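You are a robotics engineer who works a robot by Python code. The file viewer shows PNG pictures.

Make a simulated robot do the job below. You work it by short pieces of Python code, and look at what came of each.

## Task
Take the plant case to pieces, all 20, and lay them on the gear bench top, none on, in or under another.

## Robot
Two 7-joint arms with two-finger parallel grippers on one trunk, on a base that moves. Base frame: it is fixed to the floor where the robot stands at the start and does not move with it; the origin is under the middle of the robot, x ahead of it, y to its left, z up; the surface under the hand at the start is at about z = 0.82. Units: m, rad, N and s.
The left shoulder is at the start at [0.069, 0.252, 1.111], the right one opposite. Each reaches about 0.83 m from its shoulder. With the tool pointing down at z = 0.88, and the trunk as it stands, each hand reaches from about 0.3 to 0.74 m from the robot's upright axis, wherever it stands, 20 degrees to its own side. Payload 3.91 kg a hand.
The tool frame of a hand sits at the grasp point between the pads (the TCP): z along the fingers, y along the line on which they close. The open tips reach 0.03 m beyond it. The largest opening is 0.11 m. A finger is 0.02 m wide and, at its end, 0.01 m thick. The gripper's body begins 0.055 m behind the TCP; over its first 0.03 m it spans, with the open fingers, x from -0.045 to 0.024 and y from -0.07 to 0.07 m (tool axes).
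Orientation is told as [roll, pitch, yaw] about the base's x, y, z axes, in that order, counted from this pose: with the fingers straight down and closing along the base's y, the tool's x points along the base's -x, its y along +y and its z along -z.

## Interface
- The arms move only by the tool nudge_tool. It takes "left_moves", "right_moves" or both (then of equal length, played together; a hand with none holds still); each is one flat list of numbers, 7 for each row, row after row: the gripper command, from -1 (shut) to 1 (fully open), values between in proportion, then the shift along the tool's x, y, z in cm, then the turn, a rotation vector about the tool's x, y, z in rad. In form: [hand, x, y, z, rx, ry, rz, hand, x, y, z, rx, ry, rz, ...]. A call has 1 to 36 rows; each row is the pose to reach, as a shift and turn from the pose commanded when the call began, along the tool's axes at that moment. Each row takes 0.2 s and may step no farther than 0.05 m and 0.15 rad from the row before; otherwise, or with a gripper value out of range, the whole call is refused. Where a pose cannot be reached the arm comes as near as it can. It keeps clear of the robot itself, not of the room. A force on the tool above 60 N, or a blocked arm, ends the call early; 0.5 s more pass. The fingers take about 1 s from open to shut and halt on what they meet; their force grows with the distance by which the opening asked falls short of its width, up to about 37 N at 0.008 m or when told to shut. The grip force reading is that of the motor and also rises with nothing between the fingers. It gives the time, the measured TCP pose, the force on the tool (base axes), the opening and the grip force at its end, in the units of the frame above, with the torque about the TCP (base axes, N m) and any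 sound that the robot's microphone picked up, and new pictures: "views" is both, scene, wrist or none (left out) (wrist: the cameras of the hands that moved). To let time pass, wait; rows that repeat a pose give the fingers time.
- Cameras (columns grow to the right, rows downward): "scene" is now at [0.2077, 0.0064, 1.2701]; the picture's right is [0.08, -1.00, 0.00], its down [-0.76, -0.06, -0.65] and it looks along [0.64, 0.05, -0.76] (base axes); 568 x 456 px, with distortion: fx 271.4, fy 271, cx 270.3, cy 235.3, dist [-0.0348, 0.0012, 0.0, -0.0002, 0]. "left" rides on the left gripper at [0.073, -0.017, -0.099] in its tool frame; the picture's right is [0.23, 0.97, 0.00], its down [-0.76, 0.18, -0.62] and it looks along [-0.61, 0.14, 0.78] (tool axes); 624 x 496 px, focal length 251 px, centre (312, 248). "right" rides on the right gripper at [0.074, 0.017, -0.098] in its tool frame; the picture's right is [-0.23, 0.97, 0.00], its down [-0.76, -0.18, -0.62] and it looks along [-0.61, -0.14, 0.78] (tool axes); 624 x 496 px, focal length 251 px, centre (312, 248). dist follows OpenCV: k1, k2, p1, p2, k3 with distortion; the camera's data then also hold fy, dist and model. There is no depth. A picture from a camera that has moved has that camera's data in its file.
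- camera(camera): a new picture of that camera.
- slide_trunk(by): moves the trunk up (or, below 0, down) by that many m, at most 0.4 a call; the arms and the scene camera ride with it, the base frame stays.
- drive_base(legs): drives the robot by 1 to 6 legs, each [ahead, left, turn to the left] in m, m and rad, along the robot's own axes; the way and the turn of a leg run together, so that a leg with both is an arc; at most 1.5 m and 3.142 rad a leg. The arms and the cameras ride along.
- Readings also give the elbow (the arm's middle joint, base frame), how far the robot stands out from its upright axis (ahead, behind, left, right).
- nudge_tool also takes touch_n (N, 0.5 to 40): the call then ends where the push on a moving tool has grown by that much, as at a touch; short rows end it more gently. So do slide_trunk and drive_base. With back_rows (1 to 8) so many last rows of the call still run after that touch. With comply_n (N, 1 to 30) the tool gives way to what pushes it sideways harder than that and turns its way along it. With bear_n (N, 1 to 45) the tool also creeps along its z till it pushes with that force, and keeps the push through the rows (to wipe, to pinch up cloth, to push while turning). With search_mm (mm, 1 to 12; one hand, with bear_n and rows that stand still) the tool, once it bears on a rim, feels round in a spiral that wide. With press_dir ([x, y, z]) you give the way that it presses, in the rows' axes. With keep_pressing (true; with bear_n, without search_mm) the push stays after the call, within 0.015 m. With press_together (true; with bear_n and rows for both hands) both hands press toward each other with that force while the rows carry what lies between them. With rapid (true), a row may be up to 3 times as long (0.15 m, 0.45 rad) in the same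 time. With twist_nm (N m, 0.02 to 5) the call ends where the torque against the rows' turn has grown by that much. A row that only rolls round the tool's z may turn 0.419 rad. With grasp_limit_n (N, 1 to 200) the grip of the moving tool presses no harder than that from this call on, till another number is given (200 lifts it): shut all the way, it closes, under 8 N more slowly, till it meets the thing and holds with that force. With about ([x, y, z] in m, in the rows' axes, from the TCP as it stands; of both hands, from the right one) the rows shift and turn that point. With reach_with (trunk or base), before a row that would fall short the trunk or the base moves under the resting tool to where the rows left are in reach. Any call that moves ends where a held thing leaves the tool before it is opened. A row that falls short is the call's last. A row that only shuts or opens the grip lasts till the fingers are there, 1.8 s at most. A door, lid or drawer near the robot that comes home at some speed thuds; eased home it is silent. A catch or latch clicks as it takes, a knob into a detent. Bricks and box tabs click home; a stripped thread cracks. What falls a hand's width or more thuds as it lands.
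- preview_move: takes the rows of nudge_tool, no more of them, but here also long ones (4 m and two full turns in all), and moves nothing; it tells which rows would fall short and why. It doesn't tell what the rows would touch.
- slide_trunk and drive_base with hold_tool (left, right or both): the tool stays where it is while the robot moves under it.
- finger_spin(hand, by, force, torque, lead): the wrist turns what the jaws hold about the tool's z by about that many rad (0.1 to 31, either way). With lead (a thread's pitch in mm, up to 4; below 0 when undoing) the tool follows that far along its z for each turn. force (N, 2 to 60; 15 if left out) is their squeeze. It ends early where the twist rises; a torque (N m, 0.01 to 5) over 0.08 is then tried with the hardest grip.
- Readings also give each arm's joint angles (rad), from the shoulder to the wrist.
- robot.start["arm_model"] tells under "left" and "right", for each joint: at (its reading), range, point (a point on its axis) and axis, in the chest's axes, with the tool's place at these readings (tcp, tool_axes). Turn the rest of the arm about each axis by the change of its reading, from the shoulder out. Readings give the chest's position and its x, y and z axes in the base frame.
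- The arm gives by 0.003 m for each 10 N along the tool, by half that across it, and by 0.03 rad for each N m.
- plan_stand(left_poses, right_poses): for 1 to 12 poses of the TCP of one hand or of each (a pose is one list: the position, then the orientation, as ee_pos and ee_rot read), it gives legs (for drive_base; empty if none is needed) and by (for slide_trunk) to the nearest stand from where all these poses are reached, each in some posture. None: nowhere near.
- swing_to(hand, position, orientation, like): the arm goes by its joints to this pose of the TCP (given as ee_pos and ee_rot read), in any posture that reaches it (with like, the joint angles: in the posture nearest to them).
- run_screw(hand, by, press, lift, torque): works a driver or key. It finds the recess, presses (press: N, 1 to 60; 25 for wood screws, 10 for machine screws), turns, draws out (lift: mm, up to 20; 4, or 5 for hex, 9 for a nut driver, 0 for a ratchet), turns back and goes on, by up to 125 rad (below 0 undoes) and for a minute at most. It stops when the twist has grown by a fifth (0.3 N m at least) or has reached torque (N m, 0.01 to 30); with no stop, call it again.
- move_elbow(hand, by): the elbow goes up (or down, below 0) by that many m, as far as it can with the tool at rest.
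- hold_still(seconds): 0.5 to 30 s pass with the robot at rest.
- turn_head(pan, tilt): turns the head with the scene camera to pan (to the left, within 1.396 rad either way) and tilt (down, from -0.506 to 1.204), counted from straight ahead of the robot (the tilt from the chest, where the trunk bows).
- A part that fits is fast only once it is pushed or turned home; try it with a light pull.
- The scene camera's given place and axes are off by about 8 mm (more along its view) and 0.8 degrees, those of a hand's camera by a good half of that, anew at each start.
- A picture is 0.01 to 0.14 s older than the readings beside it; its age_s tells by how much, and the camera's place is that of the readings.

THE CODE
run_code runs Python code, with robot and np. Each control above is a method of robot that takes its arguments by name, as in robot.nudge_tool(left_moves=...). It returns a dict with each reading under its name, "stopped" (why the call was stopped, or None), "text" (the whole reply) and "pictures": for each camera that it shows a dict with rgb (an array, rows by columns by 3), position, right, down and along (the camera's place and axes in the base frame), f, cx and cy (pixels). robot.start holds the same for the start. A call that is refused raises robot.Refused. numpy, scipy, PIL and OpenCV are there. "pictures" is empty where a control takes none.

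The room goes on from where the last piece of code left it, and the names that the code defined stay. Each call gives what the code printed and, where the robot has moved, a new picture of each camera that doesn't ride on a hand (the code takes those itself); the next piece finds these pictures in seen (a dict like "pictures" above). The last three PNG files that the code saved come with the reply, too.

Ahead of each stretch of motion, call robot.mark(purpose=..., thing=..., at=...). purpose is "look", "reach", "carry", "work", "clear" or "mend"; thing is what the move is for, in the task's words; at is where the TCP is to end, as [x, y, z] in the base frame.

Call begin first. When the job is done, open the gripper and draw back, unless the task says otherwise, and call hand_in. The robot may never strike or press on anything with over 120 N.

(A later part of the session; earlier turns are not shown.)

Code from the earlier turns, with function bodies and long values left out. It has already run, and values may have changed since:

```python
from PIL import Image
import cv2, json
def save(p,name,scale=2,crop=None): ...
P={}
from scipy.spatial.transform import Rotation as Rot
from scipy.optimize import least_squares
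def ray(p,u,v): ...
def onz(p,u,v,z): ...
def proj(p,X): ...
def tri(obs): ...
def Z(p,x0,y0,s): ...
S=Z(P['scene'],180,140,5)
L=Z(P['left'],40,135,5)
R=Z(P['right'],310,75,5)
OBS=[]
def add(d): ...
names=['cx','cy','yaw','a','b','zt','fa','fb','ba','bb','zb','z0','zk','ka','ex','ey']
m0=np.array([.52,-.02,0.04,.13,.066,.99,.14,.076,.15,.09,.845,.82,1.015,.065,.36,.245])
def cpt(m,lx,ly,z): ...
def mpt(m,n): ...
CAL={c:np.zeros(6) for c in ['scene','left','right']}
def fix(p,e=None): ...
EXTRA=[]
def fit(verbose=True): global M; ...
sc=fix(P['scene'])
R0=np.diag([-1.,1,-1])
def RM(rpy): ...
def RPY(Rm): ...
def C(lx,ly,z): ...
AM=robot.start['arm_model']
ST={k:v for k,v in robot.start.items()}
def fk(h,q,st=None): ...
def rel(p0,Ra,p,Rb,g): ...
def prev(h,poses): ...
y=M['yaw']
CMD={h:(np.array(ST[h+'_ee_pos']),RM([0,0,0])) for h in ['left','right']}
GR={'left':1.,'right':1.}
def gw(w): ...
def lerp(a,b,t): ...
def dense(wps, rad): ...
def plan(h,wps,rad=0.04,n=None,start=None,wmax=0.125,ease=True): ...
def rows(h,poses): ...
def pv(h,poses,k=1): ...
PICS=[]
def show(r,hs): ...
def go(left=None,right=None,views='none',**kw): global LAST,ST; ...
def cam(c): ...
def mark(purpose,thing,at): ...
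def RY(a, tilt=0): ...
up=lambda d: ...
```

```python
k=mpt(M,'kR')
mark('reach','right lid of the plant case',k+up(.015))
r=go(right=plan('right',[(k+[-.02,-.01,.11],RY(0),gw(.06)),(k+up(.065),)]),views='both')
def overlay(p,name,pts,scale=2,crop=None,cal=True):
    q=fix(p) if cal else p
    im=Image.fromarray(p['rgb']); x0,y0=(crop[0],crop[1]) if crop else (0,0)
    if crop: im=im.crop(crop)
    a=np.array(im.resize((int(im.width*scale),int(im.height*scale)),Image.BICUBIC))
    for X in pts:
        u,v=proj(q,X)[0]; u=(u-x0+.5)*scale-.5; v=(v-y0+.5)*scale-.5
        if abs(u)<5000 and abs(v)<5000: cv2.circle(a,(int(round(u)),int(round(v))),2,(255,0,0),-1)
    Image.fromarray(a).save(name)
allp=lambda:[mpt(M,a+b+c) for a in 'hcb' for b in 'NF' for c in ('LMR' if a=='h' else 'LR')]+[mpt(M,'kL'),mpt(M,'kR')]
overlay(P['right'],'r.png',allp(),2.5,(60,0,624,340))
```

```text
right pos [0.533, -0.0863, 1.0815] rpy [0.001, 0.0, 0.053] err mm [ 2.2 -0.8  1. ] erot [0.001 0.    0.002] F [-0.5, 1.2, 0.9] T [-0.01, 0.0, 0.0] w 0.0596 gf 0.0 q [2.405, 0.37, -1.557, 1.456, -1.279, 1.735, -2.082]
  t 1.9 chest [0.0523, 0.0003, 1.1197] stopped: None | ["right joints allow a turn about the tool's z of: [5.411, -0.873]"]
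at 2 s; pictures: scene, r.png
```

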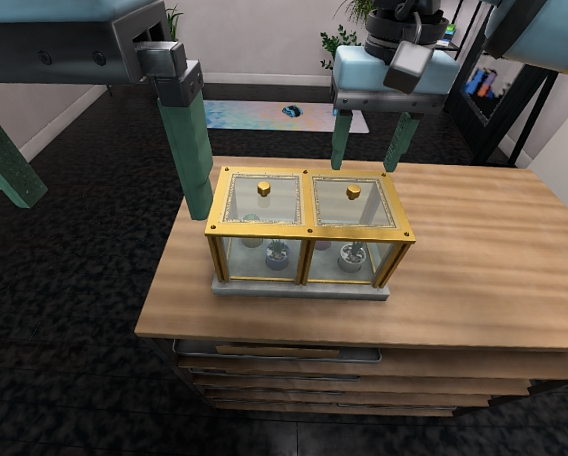

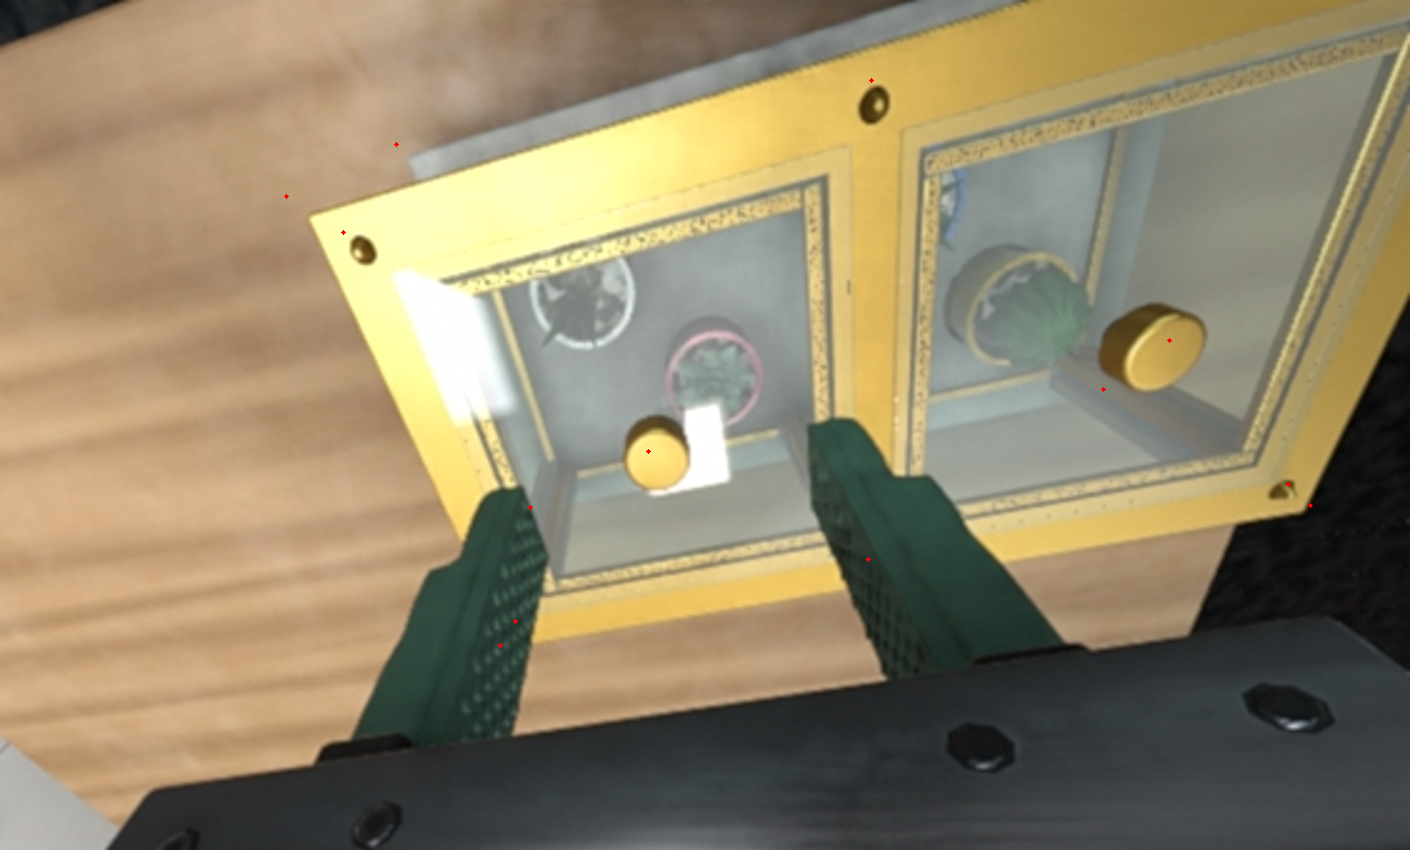

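```python
old=P['right']; p1=cam('right'); print(p1['position'],old['position'],np.abs(p1['rgb'].astype(int)-old['rgb']).mean())
r=robot.camera(camera='scene'); print(r['text'])
s1=cam('scene')
overlay(p1,'r.png',[],4,(170,20,470,270)); overlay(p1,'r2.png',[],4,(400,0,624,230))
save(s1,'s.png',6,(310,10,480,200))
```

```text
[ 0.457  -0.0736  1.1812] [ 0.457  -0.0736  1.1812] 3.591803875448029
taken
at 2 s; pictures: r.png, r2.png, s.png
```

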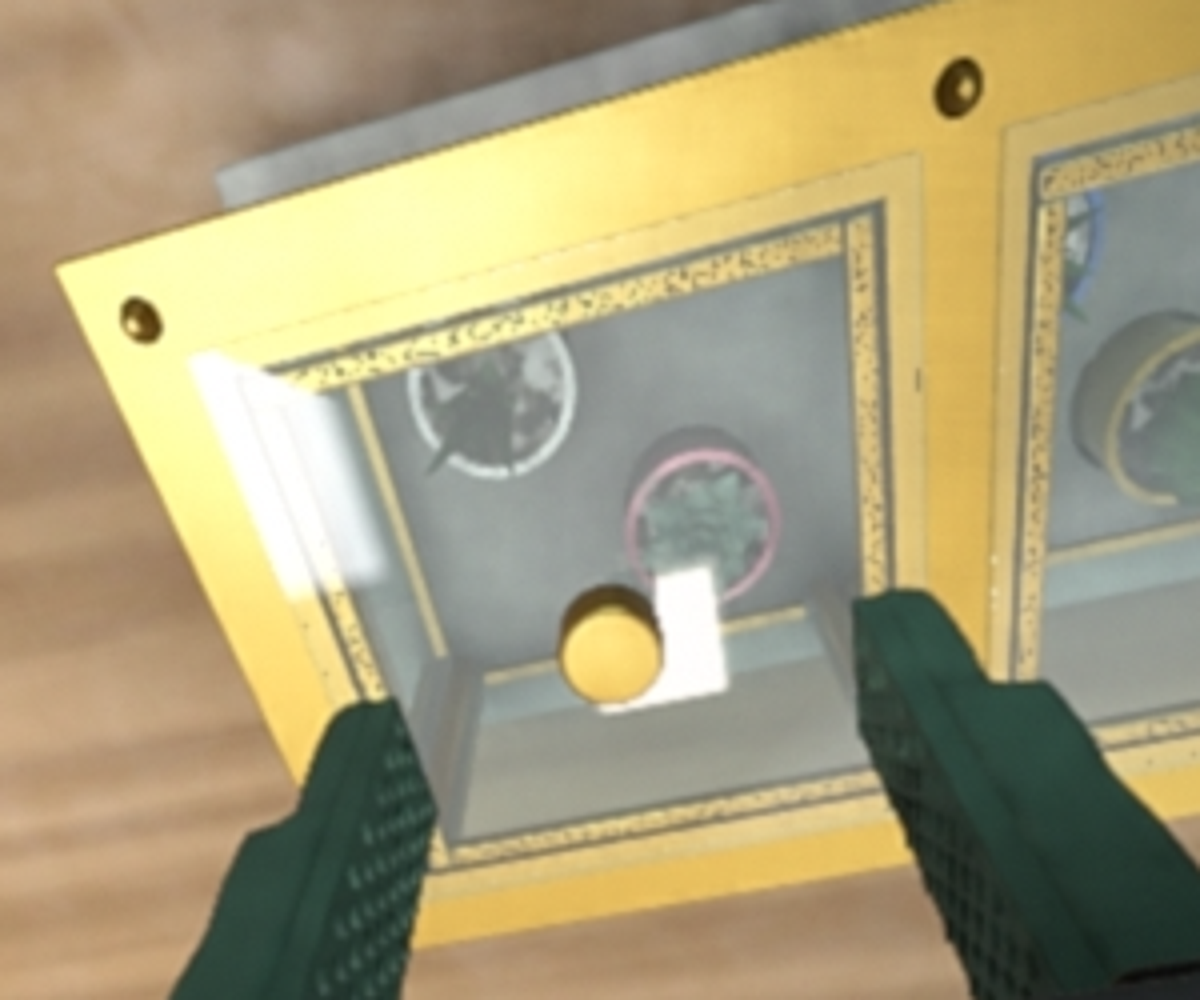

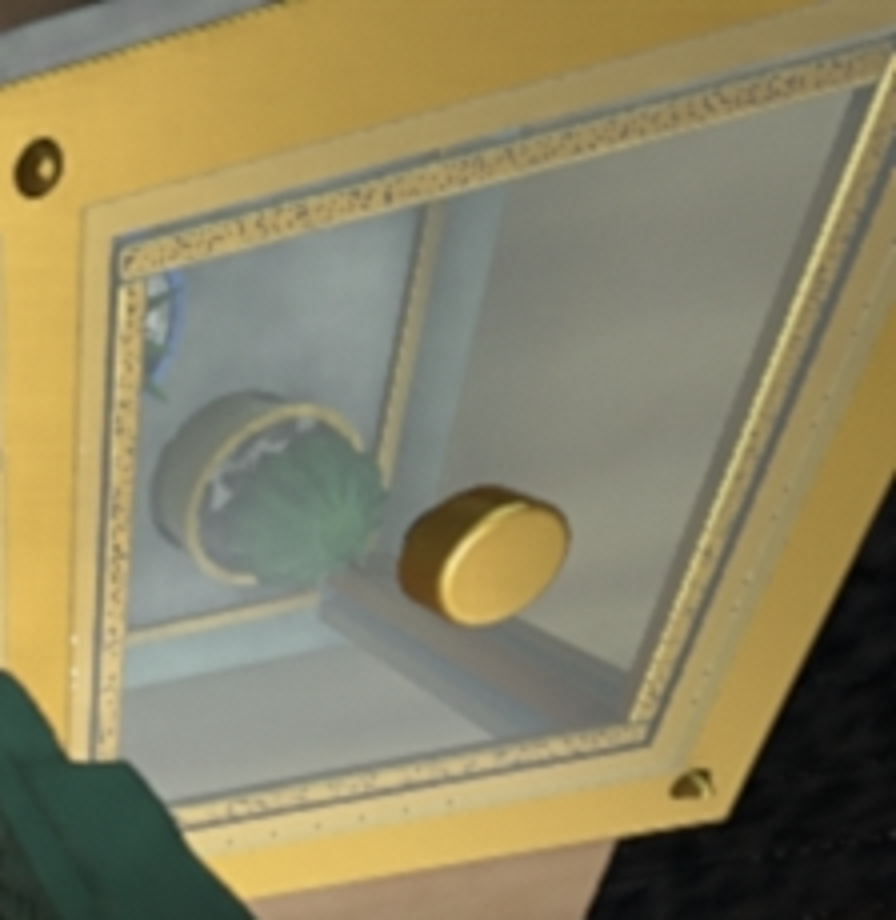

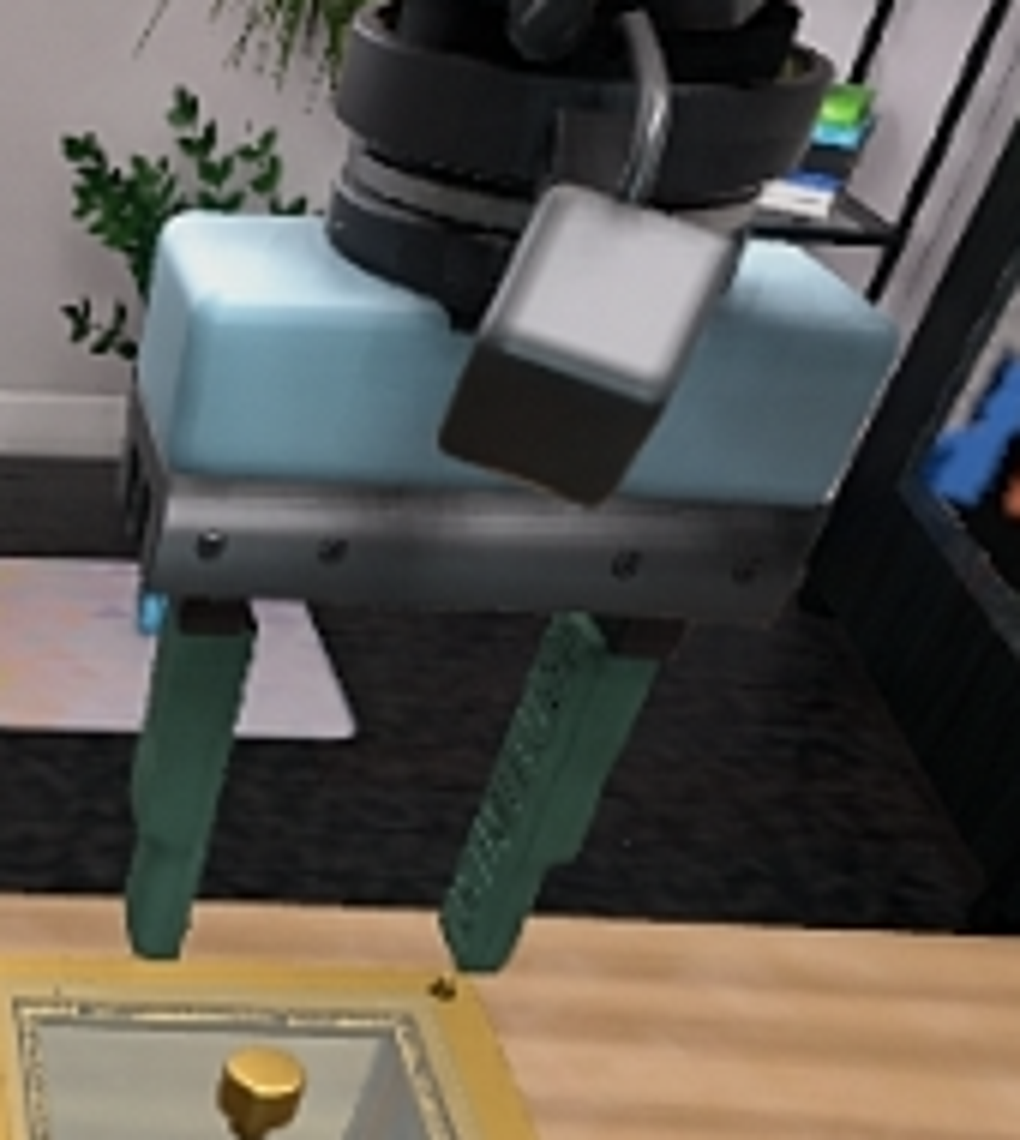

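```python
A=Z(p1,170,20,4); B=Z(p1,400,0,4); S1=Z(s1,310,10,6)
add(dict(hNR=[A(141,320)],hNM=[A(958,87)],cNR=[A(54,269)],bNR=[A(215,178)],kR=[A(611,655)],kL=[B(505,565)],hFL=[B(692,783)],cFL=[B(727,820)]))
fit()
tp=lambda h,x,y,z:np.array(ST[h+'_ee_pos'])+RM(ST[h+'_ee_rot'])@np.array([x,y,z])
w=ST['right_width']/2
for sy in (-1,1):
    for x in (-.01,-.0075,0,.0075,.01):
        X=tp('right',x,sy*w,.03); print(sy,x,(proj(fix(p1),X)[0]-[170,20]+.5)*4,(proj(p1,X)[0]-[170,20]+.5)*4,(proj(fix(s1),X)[0]-[310,10]+.5)*6)
```

```text
{'cx': (np.float64(0.5349), np.float64(0.0021)), 'cy': (np.float64(-0.0189), np.float64(0.0016)), 'yaw': (np.float64(0.0548), np.float64(0.0026)), 'a': (np.float64(0.1343), np.float64(0.0004)), 'b': (np.float64(0.0672), np.float64(0.0002)), 'zt': (np.float64(0.9858), np.float64(0.0023)), 'fa': (np.float64(0.1445), np.float64(0.0005)), 'fb': (np.float64(0.0775), np.float64(0.0003)), 'ba': (np.float64(0.1541), np.float64(0.0006)), 'bb': (np.float64(0.0855), np.float64(0.0004)), 'zb': (np.float64(0.8498), np.float64(0.0027)), 'z0': (np.float64(0.8268), np.float64(0.0028)), 'zk': (np.float64(1.0082), np.float64(0.0023)), 'ka': (np.float64(0.0674), np.float64(0.0003)), 'ex': (np.float64(0.3596), np.float64(0.0021)), 'ey': (np.float64(0.2441), np.float64(0.002))}
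{'scene': array([-0.0038, -0.0015,  0.0071,  0.009 , -0.0037, -0.019 ]), 'left': array([ 0.0049, -0.0016, -0.0016,  0.0098, -0.0002,  0.0033]), 'right': array([-0.004 ,  0.0017,  0.0023, -0.0095, -0.0053, -0.0081])}
rms 0.3899637812685532 [('cFR', 'scene', array([ 0.4, -0.9])), ('bFL', 'left', array([ 0.4, -1. ])), ('bNR', 'right', array([-0.2, -0.9])), ('cFL', 'right', array([-0.5, -1.1]))]
-1 -0.01 [437.9638 842.9947] [409.0699 865.203 ] [437.2921 916.5107]
-1 -0.0075 [433.0306 830.0968] [403.8988 852.6508] [439.8532 922.8255]
-1 0 [417.6321 789.8366] [387.7729 813.5079] [447.6701 942.1155]
-1 0.0075 [401.2691 747.0549] [370.6633 771.9768] [455.6933 961.94  ]
-1 0.01 [395.5846 732.1927] [364.7257 757.5643] [458.4149 968.6707]
1 -0.01 [822.9745 770.9074] [785.6409 792.1924] [177.9811 906.5119]
1 -0.0075 [821.7526 756.4664] [783.9887 778.1779] [179.3938 912.7807]
1 0 [817.9292 711.2784] [778.8249 734.3764] [183.7061 931.931 ]
1 0.0075 [813.8506 663.075 ] [773.3267 687.7388] [188.1327 951.614 ]
1 0.01 [812.4299 646.2844] [771.414  671.5146] [189.6344 958.2971]
at 2 s; pictures: none, as the robot has not moved
```

```python
r0=R(0,0)[0]; l0=L(0,0)[0]; s0=S(0,0)[0]
def tile(items,name,s=8,half=25,cols=3,gamma=0.6):
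    ims=[]
    for p,u,v in items:
        im=Image.fromarray(p['rgb']).crop((u-half,v-half,u+half,v+half)).resize((2*half*s,2*half*s),Image.BICUBIC)
        ims.append((255*(np.array(im)/255.)**gamma).astype(np.uint8))
    while len(ims)%cols: ims.append(np.zeros_like(ims[0]))
    Image.fromarray(np.vstack([np.hstack(ims[i:i+cols]) for i in range(0,len(ims),cols)])).save(name)
TI=[(r0,230,218),(r0,440,175),(p1,272,208),(p1,388,186),(l0,202,193),(l0,402,233),(s0,200,208),(s0,35,195),(s1,388,162)]
tile(TI,'t.png')
```

```text
at 2 s; pictures: t.png
```

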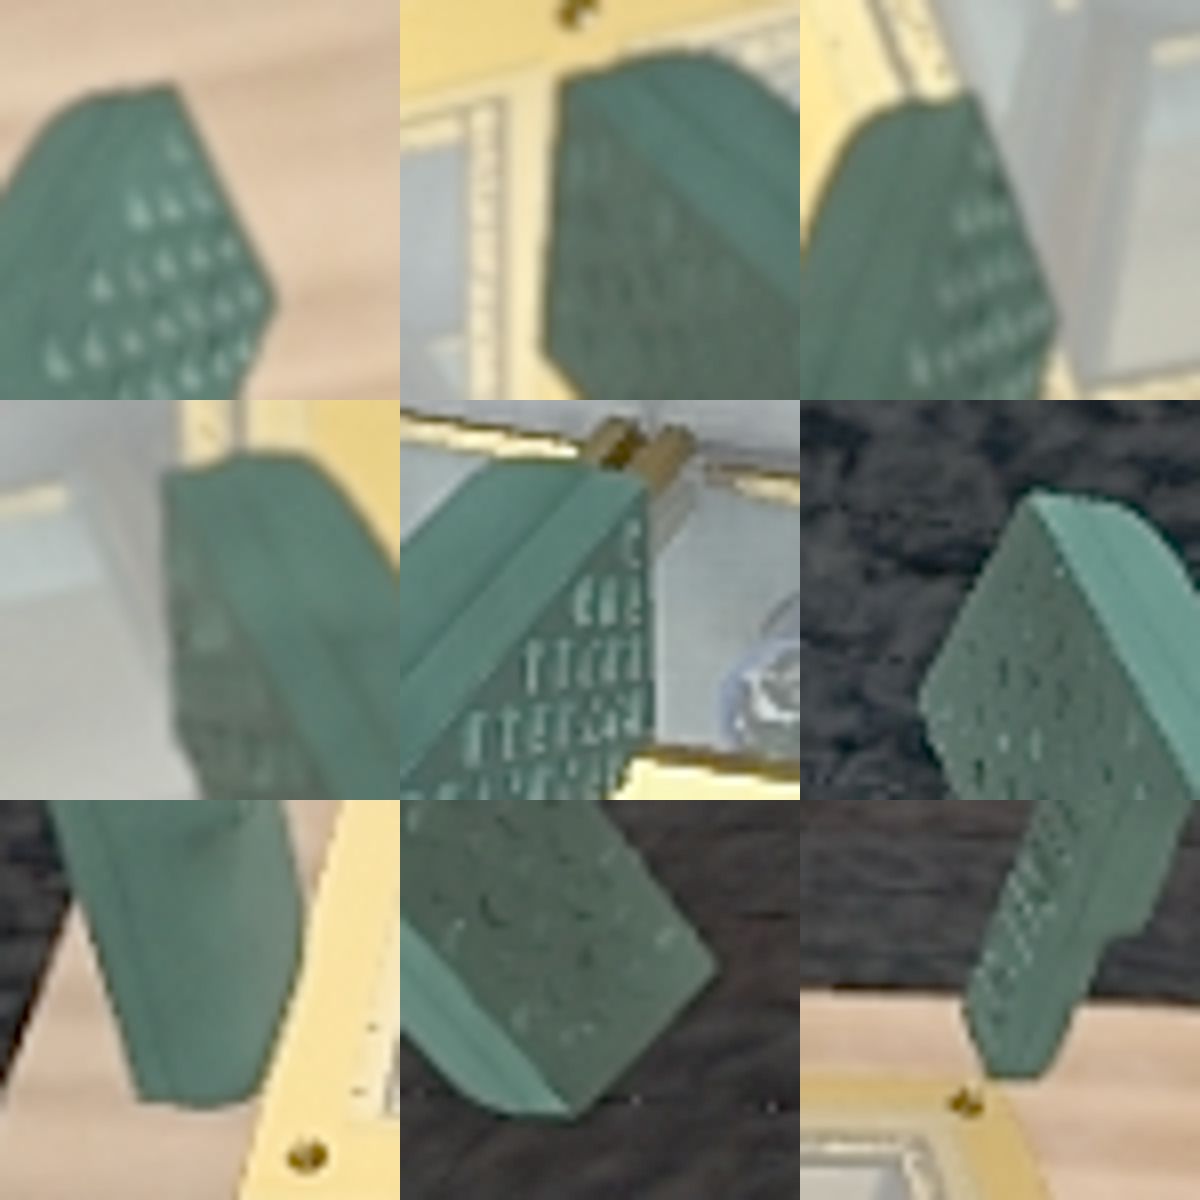

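```python
def T_(i,u,v,TI=TI,s=8,half=25,cols=3):
    p,cu,cv=TI[i]; n=2*half*s
    return (p,cu-half+(u-(i%cols)*n+.5)/s-.5,cv-half+(v-(i//cols)*n+.5)/s-.5)
FP={'r0':(np.array(robot.start['right_ee_pos']),RM(robot.start['right_ee_rot']),.11),'l0':(np.array(robot.start['left_ee_pos']),RM(robot.start['left_ee_rot']),.11),
    'r1':(np.array(ST['right_ee_pos']),RM(ST['right_ee_rot']),ST['right_width'])}
_mpt=mpt
def mpt(m,n):
    if n[0]=='F':
        _,key,sx,sy=n.split(':'); p,Rm,w=FP[key]
        return p+Rm@np.array([m['fx0']+int(sx)*m['fxh'],int(sy)*(w/2+m['fdy']),m['fz']])
    return _mpt(m,n)
names+=['fx0','fxh','fdy','fz']; m0=np.r_[m0,0,.009,0,.03]
EXTRA[:]=[lambda m:m['fx0']/.001,lambda m:(m['fz']-.03)/.002,lambda m:m['fdy']/.002]
add({'F:r0:1:-1':[T_(0,176,82)],'F:r0:-1:-1':[T_(0,280,302)],'F:r0:1:1':[T_(1,558,76)],'F:r0:-1:1':[T_(1,542,352)],
 'F:r1:1:-1':[T_(2,974,92),T_(8,988,1078)],'F:r1:-1:-1':[T_(2,1060,325),T_(8,960,1012)],'F:r1:1:1':[T_(3,160,472)],'F:r1:-1:1':[T_(3,174,738)],
 'F:l0:1:-1':[T_(4,648,478),T_(6,138,1103)],'F:l0:1:1':[T_(5,1029,490),T_(7,574,1116)],'F:l0:-1:1':[T_(5,916,698),T_(7,720,966)]})
fit()
```

```text
{'cx': (np.float64(0.5408), np.float64(0.0009)), 'cy': (np.float64(-0.022), np.float64(0.0002)), 'yaw': (np.float64(0.055), np.float64(0.0014)), 'a': (np.float64(0.1353), np.float64(0.0002)), 'b': (np.float64(0.0677), np.float64(0.0002)), 'zt': (np.float64(0.9826), np.float64(0.0015)), 'fa': (np.float64(0.1456), np.float64(0.0003)), 'fb': (np.float64(0.078), np.float64(0.0002)), 'ba': (np.float64(0.1548), np.float64(0.0004)), 'bb': (np.float64(0.0864), np.float64(0.0003)), 'zb': (np.float64(0.8466), np.float64(0.0018)), 'z0': (np.float64(0.8237), np.float64(0.0019)), 'zk': (np.float64(1.0053), np.float64(0.0015)), 'ka': (np.float64(0.068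), np.float64(0.0002)), 'ex': (np.float64(0.3646), np.float64(0.0012)), 'ey': (np.float64(0.2418), np.float64(0.0009)), 'fx0': (np.float64(0.0009), np.float64(0.0009)), 'fxh': (np.float64(0.0099), np.float64(0.0001)), 'fdy': (np.float64(0.0016), np.float64(0.0002)), 'fz': (np.float64(0.0305), np.float64(0.0014))}
{'scene': array([-0.002 , -0.0022,  0.0106,  0.0113, -0.0008, -0.0186]), 'left': array([ 0.0037, -0.0015,  0.0024,  0.006 , -0.0049,  0.0014]), 'right': array([-0.0066,  0.006 ,  0.0071, -0.0074, -0.0052, -0.0086])}
rms 0.4991955887932684 [('cNL', 'left', array([-0.3,  1.1])), ('cFR', 'scene', array([ 0.3, -0.9])), ('bNR', 'right', array([ 0.1, -0.9])), ('cFL', 'right', array([-0.7, -1.2])), ('F:r0:1:-1', 'right', array([-1. ,  1.5])), ('F:r0:-1:-1', 'right', array([0. , 1.6])), ('F:r0:-1:1', 'right', array([-0.3,  1.4])), ('F:r1:1:-1', 'right', array([ 0.3, -1.2])), ('F:r1:1:-1', 'scene', array([-0.2,  0.9])), ('F:r1:-1:-1', 'right', array([ 0.3, -1.3])), ('F:r1:-1:1', 'right', array([ 0.1, -1.1]))]
at 2 s; pictures: none, as the robot has not moved
```

```python
MOUNT={'left':np.array([0.073,-0.017,-0.099]),'right':np.array([0.074,0.017,-0.098])}
MR={h:RM(robot.start[h+'_ee_rot']).T@np.c_[p['right'],p['down'],p['along']] for h,p in (('left',l0),('right',r0))}
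print(MR)
def toolpose(p):
    h=p['cam']; Rm=np.c_[p['right'],p['down'],p['along']]@MR[h].T
    return np.array(p['position'])-Rm@MOUNT[h],Rm
FP['r0']=toolpose(r0)+(.11,); FP['l0']=toolpose(l0)+(.11,); FP['r1']=toolpose(p1)+(.0596,)
for k,v in FP.items(): print(k,v[0],RPY(v[1]))
def fit(verbose=True):
    global M
    cams=['scene','left','right']; n=len(names)
    ids=list({id(o[1]):o[1] for o in OBS}.keys())
    def res(x):
        m=dict(zip(names,x[:n])); E={c:x[n+6*i:n+6*i+6] for i,c in enumerate(cams)}
        D={k:x[n+18+6*i:n+24+6*i] for i,k in enumerate(ids)}
        r=[]; cache={}
        for nm,p,u,v in OBS:
            own=nm[0]=='F' and p['cam']!='scene'
            key=(id(p),own)
            if key not in cache: cache[key]=fix(p,E[p['cam']]+(0 if own else D[id(p)]))
            r+=list((proj(cache[key],mpt(m,nm))[0]-[u,v])/(1.2 if nm[0]=='F' and not own else 0.5))
        for c in cams:
            k=1 if c=='scene' else .55
            r+=list(E[c][:3]/(np.array([.005,.005,.009])*k))+list(E[c][3:]/(.01*k))
        for d in D.values(): r+=list(d[:3]/.0007)+list(d[3:]/.0015)
        r.append((m['z0']-.82)/.006)
        for f in EXTRA: r.append(f(m))
        return np.array(r)
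    s=least_squares(res,np.r_[[M.get(k,v) for k,v in zip(names,m0)],np.concatenate([CAL[c] for c in cams]),np.zeros(6*len(ids))],x_scale=.001)
    sd=np.sqrt(np.diag(np.linalg.inv(s.jac.T@s.jac)))
    M=dict(zip(names,s.x[:n]))
    for i,c in enumerate(cams): CAL[c]=s.x[n+6*i:n+6*i+6]
    if verbose:
        print(', '.join(f'{k} {v:.4f}±{e:.4f}' for (k,v),e in zip(M.items(),sd))); print(CAL)
        rr=s.fun[:2*len(OBS)].reshape(-1,2)*.5
        print('rms',np.sqrt((rr**2).mean()),[(o[0],o[1]['cam'],np.round(q,1)) for o,q in zip(OBS,rr) if np.abs(q).max()>0.9])
fit()
pp=fix(p1)
for nm,uv in dict(lidNM=A(920,153),lidNR=A(190,355),lidLNM=A(1003,128),lidFL=B(690,770),inNM=A(884,200),inFR=A(430,870)).items():
    X=onz(pp,uv[1],uv[2],M['zt']+.003); c,s=np.cos(M['yaw']),np.sin(M['yaw']); d=X[:2]-[M['cx'],M['cy']]; print(nm,c*d[0]+s*d[1],-s*d[0]+c*d[1])
print(mpt(M,'kR'),onz(pp,*A(611,655)[1:],M['zk']),np.linalg.norm(onz(pp,*A(558,655)[1:],M['zk'])-onz(pp,*A(663,655)[1:],M['zk'])))
```

```text
{'left': array([[ 0.2291, -0.7606, -0.6074],
       [ 0.9734,  0.1792,  0.1428],
       [ 0.0003, -0.624 ,  0.7814]]), 'right': array([[-0.2296, -0.7592, -0.609 ],
       [ 0.9732, -0.179 , -0.1441],
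       [ 0.0004, -0.6258,  0.7799]])}
r0 [ 0.3969 -0.1667  1.2253] [-0.     0.001  0.002]
l0 [0.3423 0.1249 1.1684] [-0.002  0.002  0.001]
r1 [ 0.5315 -0.0866  1.083 ] [-0.0004  0.003   0.0541]
cx 0.5391±0.0013, cy -0.0224±0.0005, yaw 0.0545±0.0019, a 0.1349±0.0004, b 0.0674±0.0003, zt 0.9824±0.0018, fa 0.1453±0.0005, fb 0.0777±0.0003, ba 0.1546±0.0006, bb 0.0865±0.0004, zb 0.8466±0.0023, z0 0.8237±0.0024, zk 1.0051±0.0018, ka 0.0676±0.0003, ex 0.3630±0.0014, ey 0.2414±0.0014, fx0 0.0005±0.0009, fxh 0.0098±0.0001, fdy 0.0013±0.0003, fz 0.0305±0.0015
{'scene': array([-0.0015, -0.0029,  0.01  ,  0.0072, -0.0009, -0.0183]), 'left': array([ 0.0027, -0.0016,  0.002 ,  0.009 , -0.0032,  0.0024]), 'right': array([-0.007 ,  0.0057,  0.0074, -0.0031, -0.0055, -0.0098])}
rms 0.30228243333616267 [('cNL', 'left', array([-0.3,  1. ]))]
lidNM -0.06045663283762101 -0.006736728935024333
lidNR -0.060328321301201505 -0.1286554549575061
lidLNM -0.06072028567135589 0.0054868601291099516
lidFL 0.06226229363138092 0.1305659036070466
inNM -0.055709442287942695 -0.012301722877718354
inFR 0.053146107267969034 -0.12243517194817338
[ 0.5427 -0.09    1.0051] [ 0.5431 -0.0902  1.0051] 0.019287130800077153
at 2 s; pictures: none, as the robot has not moved
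```

```python
def loc(X):
    c,s=np.cos(M['yaw']),np.sin(M['yaw']); d=np.array(X)[:2]-[M['cx'],M['cy']]; return np.array([c*d[0]+s*d[1],-s*d[0]+c*d[1],X[2]])
sc=fix(s0)
for uv in [(135.2,331.5),(567,347),(528,169),(215,156),(567,209)]: print(uv,loc(onz(sc,*uv,M['z0'])))
print(loc(onz(fix(r0),64,172,M['z0'])),loc(onz(fix(r0),155,272,M['z0'])),loc(onz(fix(l0),325,309,M['z0'])))
def hold(h,g,n): return [(CMD[h][0],CMD[h][1],g)]*n
k=mpt(M,'kR'); g=k+up(.0145)
mark('reach','right lid of the plant case',g)
ps=plan('right',[(g+up(.025),RY(0),gw(.045),.03),(g,None,gw(.04),.02)],rad=.015)
r=go(right=ps+[(g,RY(0),-1)],grasp_limit_n=20)
if not r['bad'] and 0.012<r['right_width']<0.026:
    mark('carry','right lid of the plant case',C(-.08,-.255,.865))
    r=go(right=plan('right',[(g+up(.012),None,None,.012),(g+up(.035),None,None,.025)]),views='both')
    save(P['right'],'r.png',2)
```

```text
(135.2, 331.5) [-0.1613  0.2721  0.8237]
(567, 347) [-0.1645 -0.4446  0.8237]
(528, 169) [ 0.3451 -0.6781  0.8237]
(215, 156) [0.3507 0.2265 0.8237]
(567, 209) [ 0.1788 -0.6811  0.8237]
[-0.1634 -0.6791  0.8237] [ 0.1333 -0.6852  0.8237] [0.2798 0.2778 0.8237]
right pos [0.5417, -0.0911, 1.0178] rpy [-0.001, 0.001, 0.053] err mm [-1.  -1.1 -1.8] erot [-0.001  0.001 -0.001] F [0.1, 0.2, 0.7] T [0.01, -0.01, 0.01] w 0.019 gf 17.0 q [2.302, 0.394, -1.597, 1.497, -1.367, 1.646, -2.086]
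  t 4.3 chest [0.0524, 0.0003, 1.1197] stopped: None | ["right joints allow a turn about the tool's z of: [5.411, -0.873]"]
right pos [0.5432, -0.0903, 1.0549] rpy [0.001, 0.001, 0.053] err mm [ 0.5 -0.3  0.3] erot [ 0.001  0.001 -0.001] F [1.0, -0.4, -1.7] T [0.01, 0.03, -0.01] w 0.019 gf 17.4 q [2.367, 0.379, -1.585, 1.456, -1.312, 1.691, -2.101]
  t 5.3 chest [0.0525, 0.0002, 1.1195] stopped: None | ["right joints allow a turn about the tool's z of: [5.411, -0.873]"]
at 5 s; pictures: scene, r.png
```

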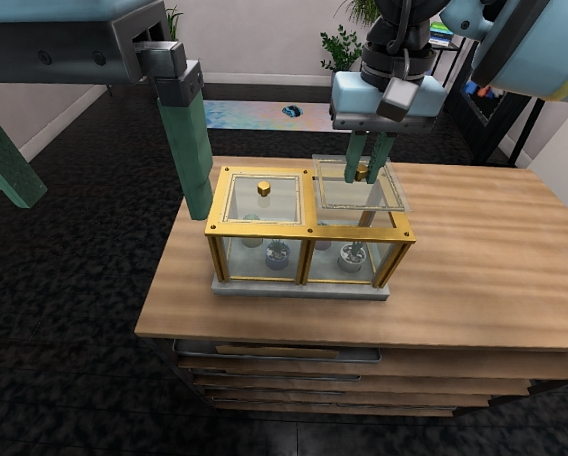

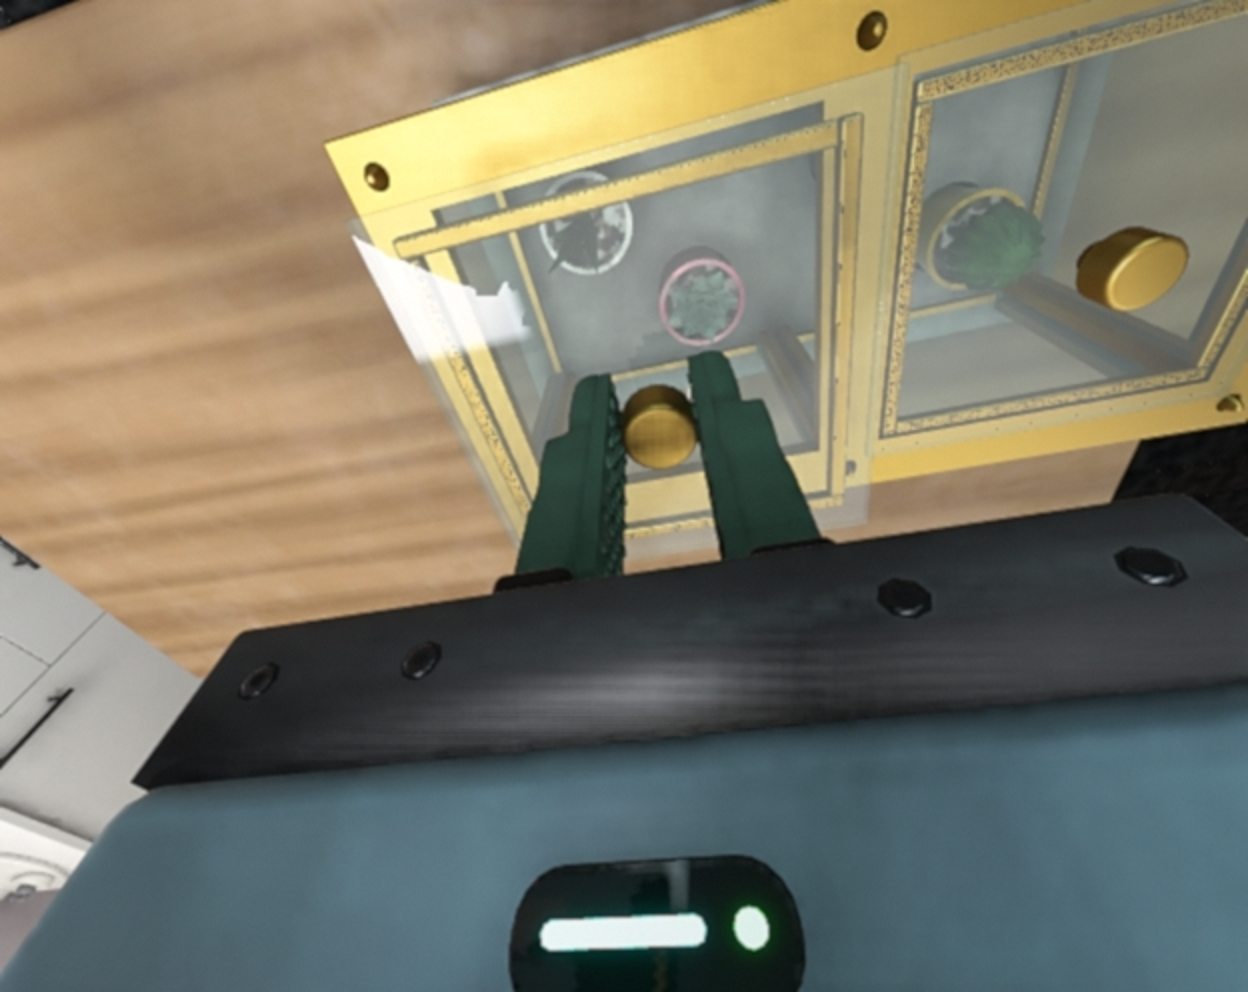

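```python
p2=P['right']
t=C(-.08,-.26,.865)
mark('carry','right lid of the plant case',t)
r=go(right=plan('right',[(C(-.08,-.26,1.06),),(t+up(.012),None,None,.03)],rad=.04))
if not r['bad']:
    r=go(right=plan('right',[(t-up(.008),None,None,.003)],ease=False),touch_n=3,views='both')
    save(P['right'],'r.png',1.5)
```

```text
right pos [0.4744, -0.286, 0.8762] rpy [-0.001, 0.001, 0.053] err mm [ 1.1  0.4 -0.8] erot [-0.001  0.001 -0.001] F [0.4, -0.5, -1.2] T [-0.03, -0.04, 0.02] w 0.019 gf 17.3 q [2.065, 0.998, -1.714, 1.943, -1.625, 1.436, -2.246]
  t 8.1 chest [0.0508, -0.0013, 1.1239] stopped: None | ["right joints allow a turn about the tool's z of: [5.236, -0.698]"]
right pos [0.4733, -0.2869, 0.8611] rpy [0.001, 0.001, 0.053] err mm [0. 0. 0.] erot [0. 0. 0.] F [-0.6, 0.5, 0.1] T [0.02, 0.04, 0.0] w 0.019 gf 17.3 q [2.035, 0.998, -1.721, 1.939, -1.653, 1.41, -2.246]
  t 10.1 chest [0.0508, -0.0011, 1.1239] stopped: stopped in row 7 (right hand): the force on the tool changed by as much as was asked; the commanded pose now lies on the row's line, as far along as the tool got | ["right joints allow a turn about the tool's z of: [5.236, -0.698]", "stopped in row 7 (right hand): the force on the tool changed by as much as was asked; the commanded pose now lies on the row's line, as far along as the tool got"]
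at 10 s; pictures: scene, r.png
```

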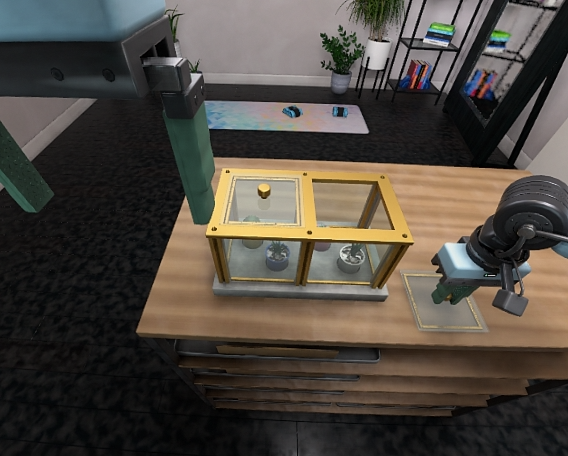

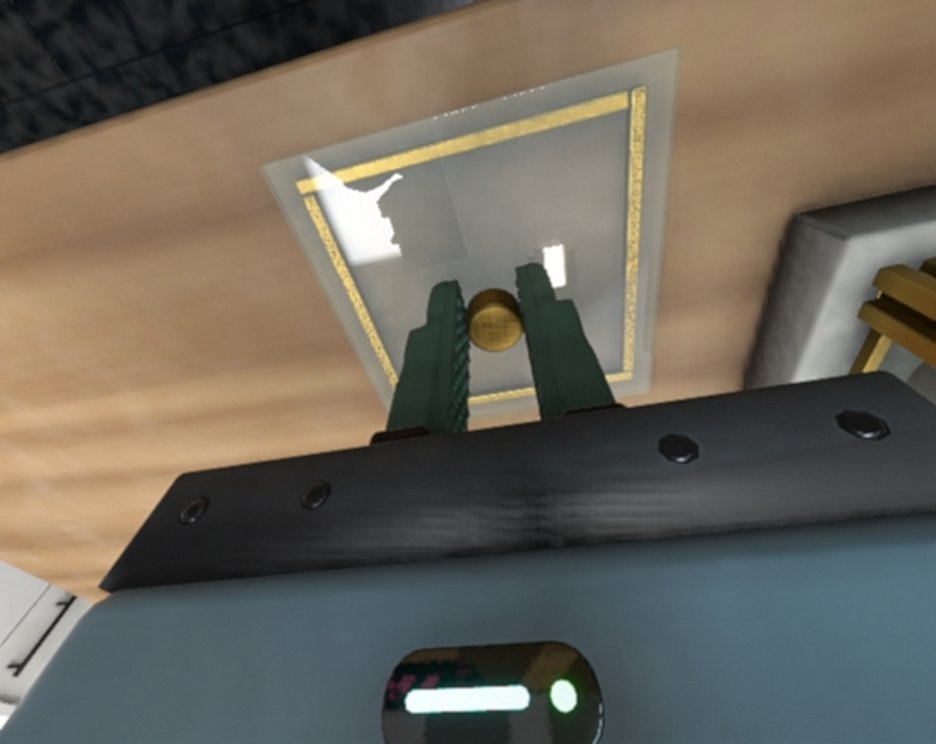

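```python
def go(left=None,right=None,views='none',quiet=False,**kw):
    global ST,LAST
    mv={h:list(p) for h,p in (('left',left),('right',right)) if p}
    N=max(len(p) for p in mv.values())
    for h in mv: mv[h]+= [mv[h][-1]]*(N-len(mv[h]))
    for i in range(0,N,36):
        last=i+36>=N
        r=robot.nudge_tool(views=views if last else 'none',**{h+'_moves':rows(h,p[i:i+36]) for h,p in mv.items()},**kw)
        ST.update({k:v for k,v in r.items() if k!='pictures'}); LAST=r
        bad=r['stopped'] is not None
        for h,p in mv.items():
            e=p[min(i+35,N-1)]; X=np.array(r[h+'_ee_pos'])
            if bad and "row's line" in r['stopped']:
                seq=[CMD[h]+(GR[h],)]+p[i:i+36]; best=None
                for a,b in zip(seq[:-1],seq[1:]):
                    d=b[0]-a[0]; tt=float(np.clip((X-a[0])@d/(d@d+1e-12),0,1)); q=lerp(a,b,tt); dist=np.linalg.norm(q[0]-X)
                    if best is None or dist<best[0]: best=(dist,q)
                CMD[h]=best[1][:2]
            elif bad or np.linalg.norm(X-e[0])>0.008 or 'comply_n' in kw or 'bear_n' in kw:
                bad=bad or not ('comply_n' in kw or 'bear_n' in kw)
                CMD[h]=(X,RM(r[h+'_ee_rot']))
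            else: CMD[h]=(e[0],e[1])
            GR[h]=e[2]
        if bad: break
    if bad or not quiet: show(r,mv)
    for c,p in r['pictures'].items(): p['cam']=c; P[c]=p; PICS.append(p)
    r['bad']=bad
    return r
def show(r,hs):
    for h in hs:
        e=np.array(r[h+'_ee_pos'])-CMD[h][0]; er=Rot.from_matrix(RM(r[h+'_ee_rot'])@CMD[h][1].T).as_rotvec()
        print(h,'loc',loc(r[h+'_ee_pos']),'err mm',np.round(e*1000,1),'erot',np.round(er,3),'F',r[h+'_ft_force'],'T',r[h+'_ft_torque'],'w',r[h+'_width'],'gf',r[h+'_grasp_force'],'q',np.round(r[h+'_joint angles'],2))
    known=('clock','left_','right_','trunk travel','robot x','stands out','chest','head pan','left joints allow','right joints allow','stopped')
    print('  t',r.get('clock'),'stopped:',(r['stopped'] or '-')[:110],[l for l in r['text'].split('\n') if not l.startswith(known)])
CMD['right']=(np.r_[t[:2],.8611],RY(0))
p3=P['right']
e=C(-.06,-.26,1.06)
mark('clear','right lid of the plant case',e)
c=CMD['right'][0]
r=go(right=hold('right',gw(.045),1)+plan('right',[(c+up(.04),None,None,.025),(e,)],start=(c,RY(0),gw(.045))))
k=mpt(M,'kL')
print(pv('left',plan('left',[(k+up(.06),RY(1.0)),(k+up(.015),),(k+up(.05),),(C(.17,.195,1.06),),(C(.17,.195,.86),)])))
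mark('reach','left lid of the plant case',k+up(.0145))
r=go(left=plan('left',[(k+[-.015,.005,.11],RY(1.0),gw(.05)),(k+up(.06),)]),views='wrist')
overlay(P['left'],'l.png',allp(),2.3,(0,0,624,380))
```

```text
right loc [-0.0602 -0.2613  1.06  ] err mm [-0.1 -1.3  0. ] erot [ 0.001  0.001 -0.001] F [-0.7, -0.3, -0.8] T [0.01, 0.01, 0.02] w 0.0449 gf 0.1 q [ 2.34  0.93 -1.53  1.79 -1.35  1.78 -2.3 ]
  t 12.4 stopped: - []
every row is in reach
left loc [-0.0007  0.0647  1.0647] err mm [-0.6 -2.9 -0.4] erot [ 0.003 -0.001  0.004] F [0.1, -0.1, -0.1] T [0.01, 0.03, -0.03] w 0.0498 gf 0.0 q [ 2.4   0.25 -1.64  1.39 -1.26  1.65 -0.95]
  t 15.0 stopped: - []
at 15 s; pictures: scene, l.png
```

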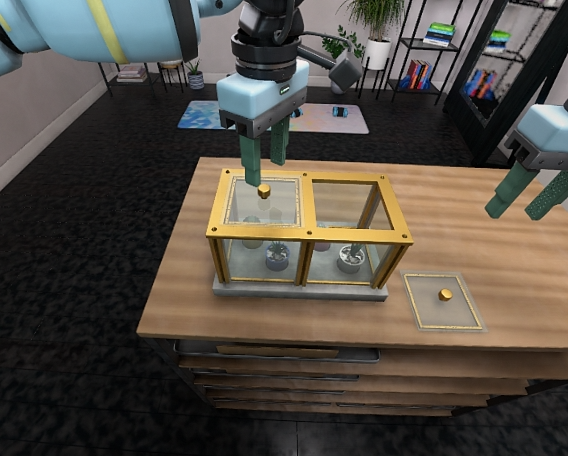

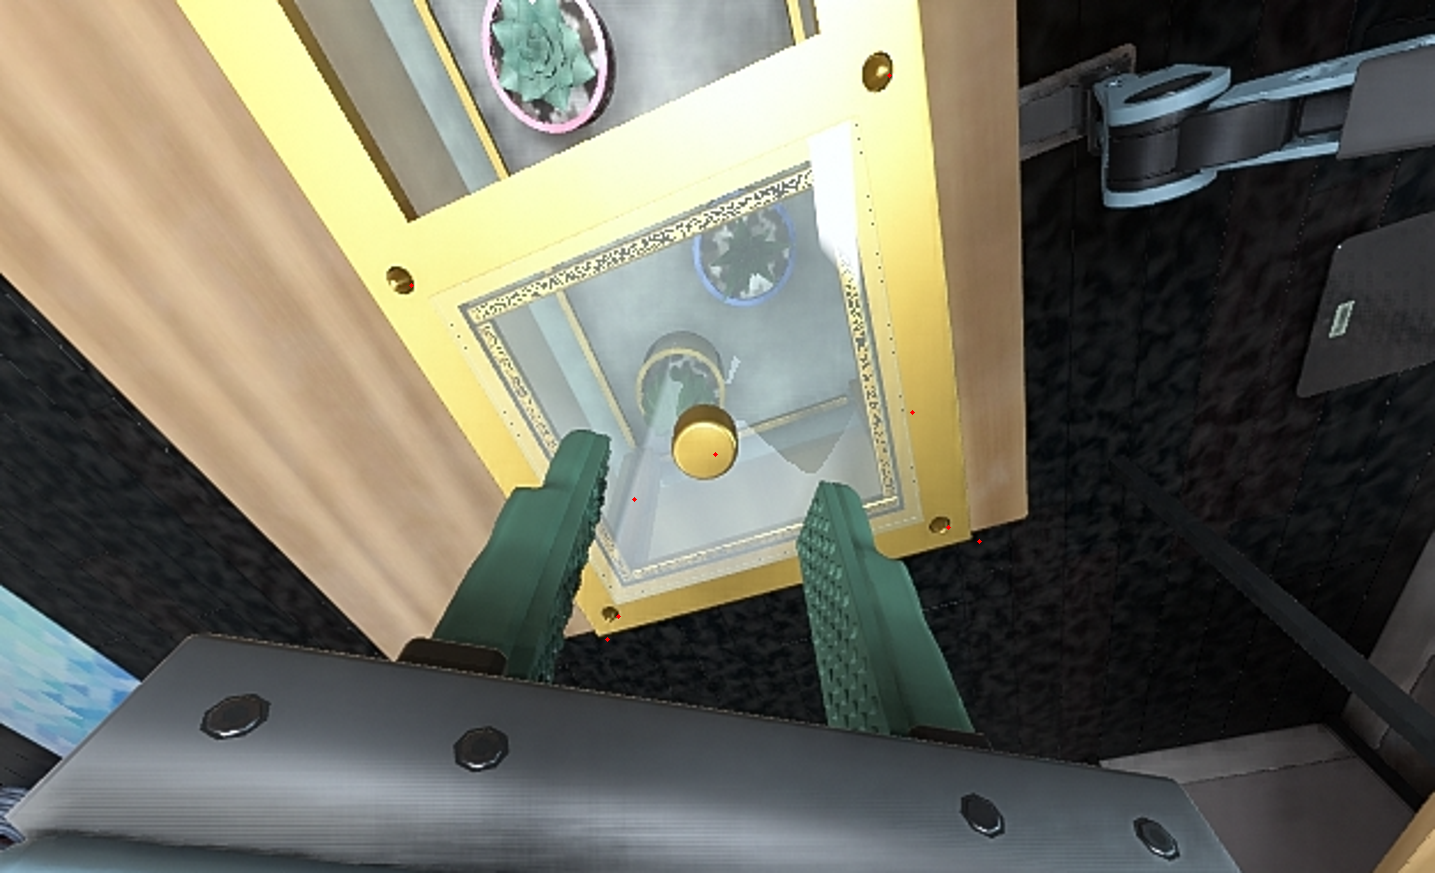

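```python
l1=P['left']; A=Z(l1,0,0,2.3); B=Z(p2,0,0,2); D=Z(p3,0,0,1.5)
FP['l1']=toolpose(l1)+(.0498,); print(FP['l1'][0],loc(FP['l1'][0]),loc(CMD['left'][0]))
add(dict(hNM=[A(877,72),B(871,30)],hFM=[A(399,280)],hNL=[A(939,525)],hFL=[A(610,614),B(1230,404)],cNL=[A(971,539)],cFL=[A(598,636)],kL=[A(705,450)],benchNL=[A(1028,517)],
  hNR=[B(376,176)],cNR=[B(325,144)],bNR=[D(846,238)],uNR=[D(797,212)]))
add({'F:l1:1:-1':[A(610,437)],'F:l1:1:1':[A(820,482)],'F:l1:-1:1':[A(796,541)]})
fit()
print(mpt(M,'kL'),onz(fix(l1),*A(705,450)[1:],M['zk']),CMD['left'][0],ST['left_ee_pos'],fk('left',ST['left_joint angles'])[0])
```

```text
[0.5357 0.0414 1.0646] [0.0001 0.0639 1.0646] [-0.      0.0676  1.0651]
cx 0.5412±0.0007, cy -0.0225±0.0004, yaw 0.0533±0.0015, a 0.1352±0.0003, b 0.0677±0.0002, zt 0.9815±0.0016, fa 0.1454±0.0003, fb 0.0780±0.0002, ba 0.1550±0.0003, bb 0.0865±0.0004, zb 0.8447±0.0017, z0 0.8223±0.0017, zk 1.0041±0.0016, ka 0.0677±0.0002, ex 0.3654±0.0009, ey 0.2422±0.0009, fx0 -0.0006±0.0007, fxh 0.0097±0.0001, fdy 0.0011±0.0002, fz 0.0305±0.0015
{'scene': array([-0.002 , -0.0035,  0.0112,  0.0079,  0.0003, -0.0173]), 'left': array([ 0.0021, -0.0009,  0.0028,  0.0083, -0.0006,  0.0029]), 'right': array([-0.0063,  0.0061,  0.0085, -0.0052, -0.0081, -0.0096])}
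rms 0.3408554287408846 [('cNL', 'left', array([-0.3,  1. ])), ('bFL', 'left', array([ 0.4, -0.9])), ('bNR', 'right', array([ 0.6, -1. ])), ('uNR', 'right', array([-0.8,  1.1]))]
[0.5376 0.0451 1.0041] [0.5384 0.0443 1.0041] [0.5354 0.0451 1.0651] [0.5348, 0.0422, 1.0647] [0.5352 0.0412 1.064 ]
at 15 s; pictures: none, as the robot has not moved
```

```python
def sync(h,rot=False):
    p=cam(h); tp_,Rm=toolpose(p); X=(tp_+np.array(ST[h+'_ee_pos']))/2
    print('sync',h,np.round((X-CMD[h][0])*1000,1),np.round(Rot.from_matrix(Rm@CMD[h][1].T).as_rotvec(),4))
    CMD[h]=(X,Rm if rot else CMD[h][1]); return p
sync('left')
g=np.array([.538,.0447,1.019])
mark('reach','left lid of the plant case',g)
ps=plan('left',[(g+up(.025),RY(1.0),gw(.045),.03),(g,None,gw(.04),.02)],rad=.015)
r=go(left=ps+[(g,RY(1.0),-1)],grasp_limit_n=20)
if not r['bad'] and 0.012<r['left_width']<0.026:
    t=C(.17,.19,.861)
    mark('carry','left lid of the plant case',t)
    ps=plan('left',[(g+up(.012),None,None,.012),(g+up(.05),None,None,.025),(C(.17,.19,1.065),),(t+up(.01),None,None,.03)],rad=[0,.025,.035])
    print(pv('left',ps))
    r=go(left=ps)
    if not r['bad']:
        r=go(left=plan('left',[(t-up(.008),None,None,.003)],ease=False),touch_n=3,views='wrist')
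        save(cam('left'),'l.png',1.5)
```

```text
sync left [-0.1 -3.3 -0.4] [ 0.0007 -0.0014  0.0027]
left loc [0.0004 0.0697 1.0184] err mm [-0.1  2.4 -0.6] erot [ 0.001 -0.003 -0.   ] F [-0.3, -0.7, 0.3] T [0.0, -0.01, -0.03] w 0.0185 gf 17.7 q [ 2.33  0.28 -1.67  1.44 -1.32  1.58 -0.94]
  t 17.3 stopped: - []
left hand would fall short: row 9 (row 9: the arm is stretched; short by 0.01 m and 0.0 rad; another posture of the arm reaches the last pose; with reach_with the robot looks for a place from which the rows are in reach)
left loc [0.1582 0.1831 1.0628] err mm [0. 0. 0.] erot [0. 0. 0.] F [0.8, -0.8, -0.7] T [-0.04, 0.0, -0.01] w 0.0185 gf 17.5 q [ 2.3   0.02 -1.68  0.31 -1.4   1.76 -1.8 ]
  t 19.5 stopped: - ['left hand out of reach, approached as far as the arm can: row 8 (row 8: the arm is stretched; short by 0.007 m and 0.0 rad)']
at 20 s; pictures: scene
```

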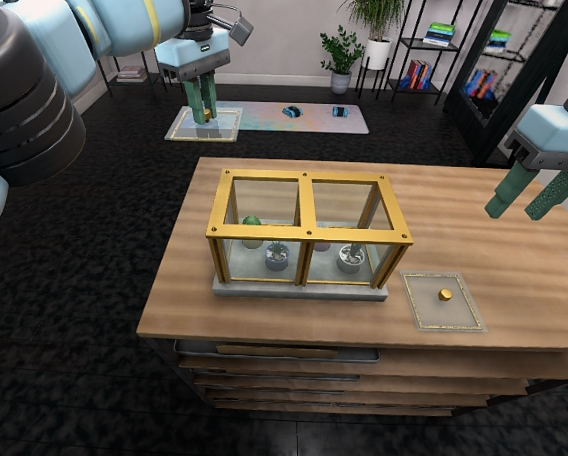

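```python
CMD['left']=(CMD['left'][0],RY(1.0))
t=C(.165,.19,.861)
mark('carry','left lid of the plant case',t)
ps=plan('left',[(C(.16,.187,1.0),None,None,.03),(t+up(.012),None,None,.03)])
txt=pv('left',ps); print(txt)
if txt.startswith('every'):
    r=go(left=ps)
    if not r['bad']:
        r=go(left=plan('left',[(t-up(.008),None,None,.003)],ease=False),touch_n=3,views='wrist')
        save(cam('left'),'l.png',1.5)
```

```text
every row is in reach
left loc [0.163  0.1901 0.8689] err mm [-2.   0.  -4.1] erot [ 0.001 -0.003 -0.   ] F [0.0, -0.7, -0.9] T [-0.02, 0.01, -0.01] w 0.0185 gf 17.4 q [ 2.01  0.14 -1.71  0.55 -1.48  1.44 -1.68]
  t 21.5 stopped: - []
left loc [0.1617 0.1887 0.8609] err mm [-3.2 -1.5 -0. ] erot [-0.    -0.004 -0.   ] F [-0.2, -1.2, 0.6] T [0.04, -0.03, -0.01] w 0.0185 gf 17.9 q [ 2.    0.14 -1.71  0.56 -1.48  1.43 -1.68]
  t 23.0 stopped: stopped in row 5 (left hand): the force on the tool changed by as much as was asked; the commanded pose now li []
at 23 s; pictures: scene, l.png
```

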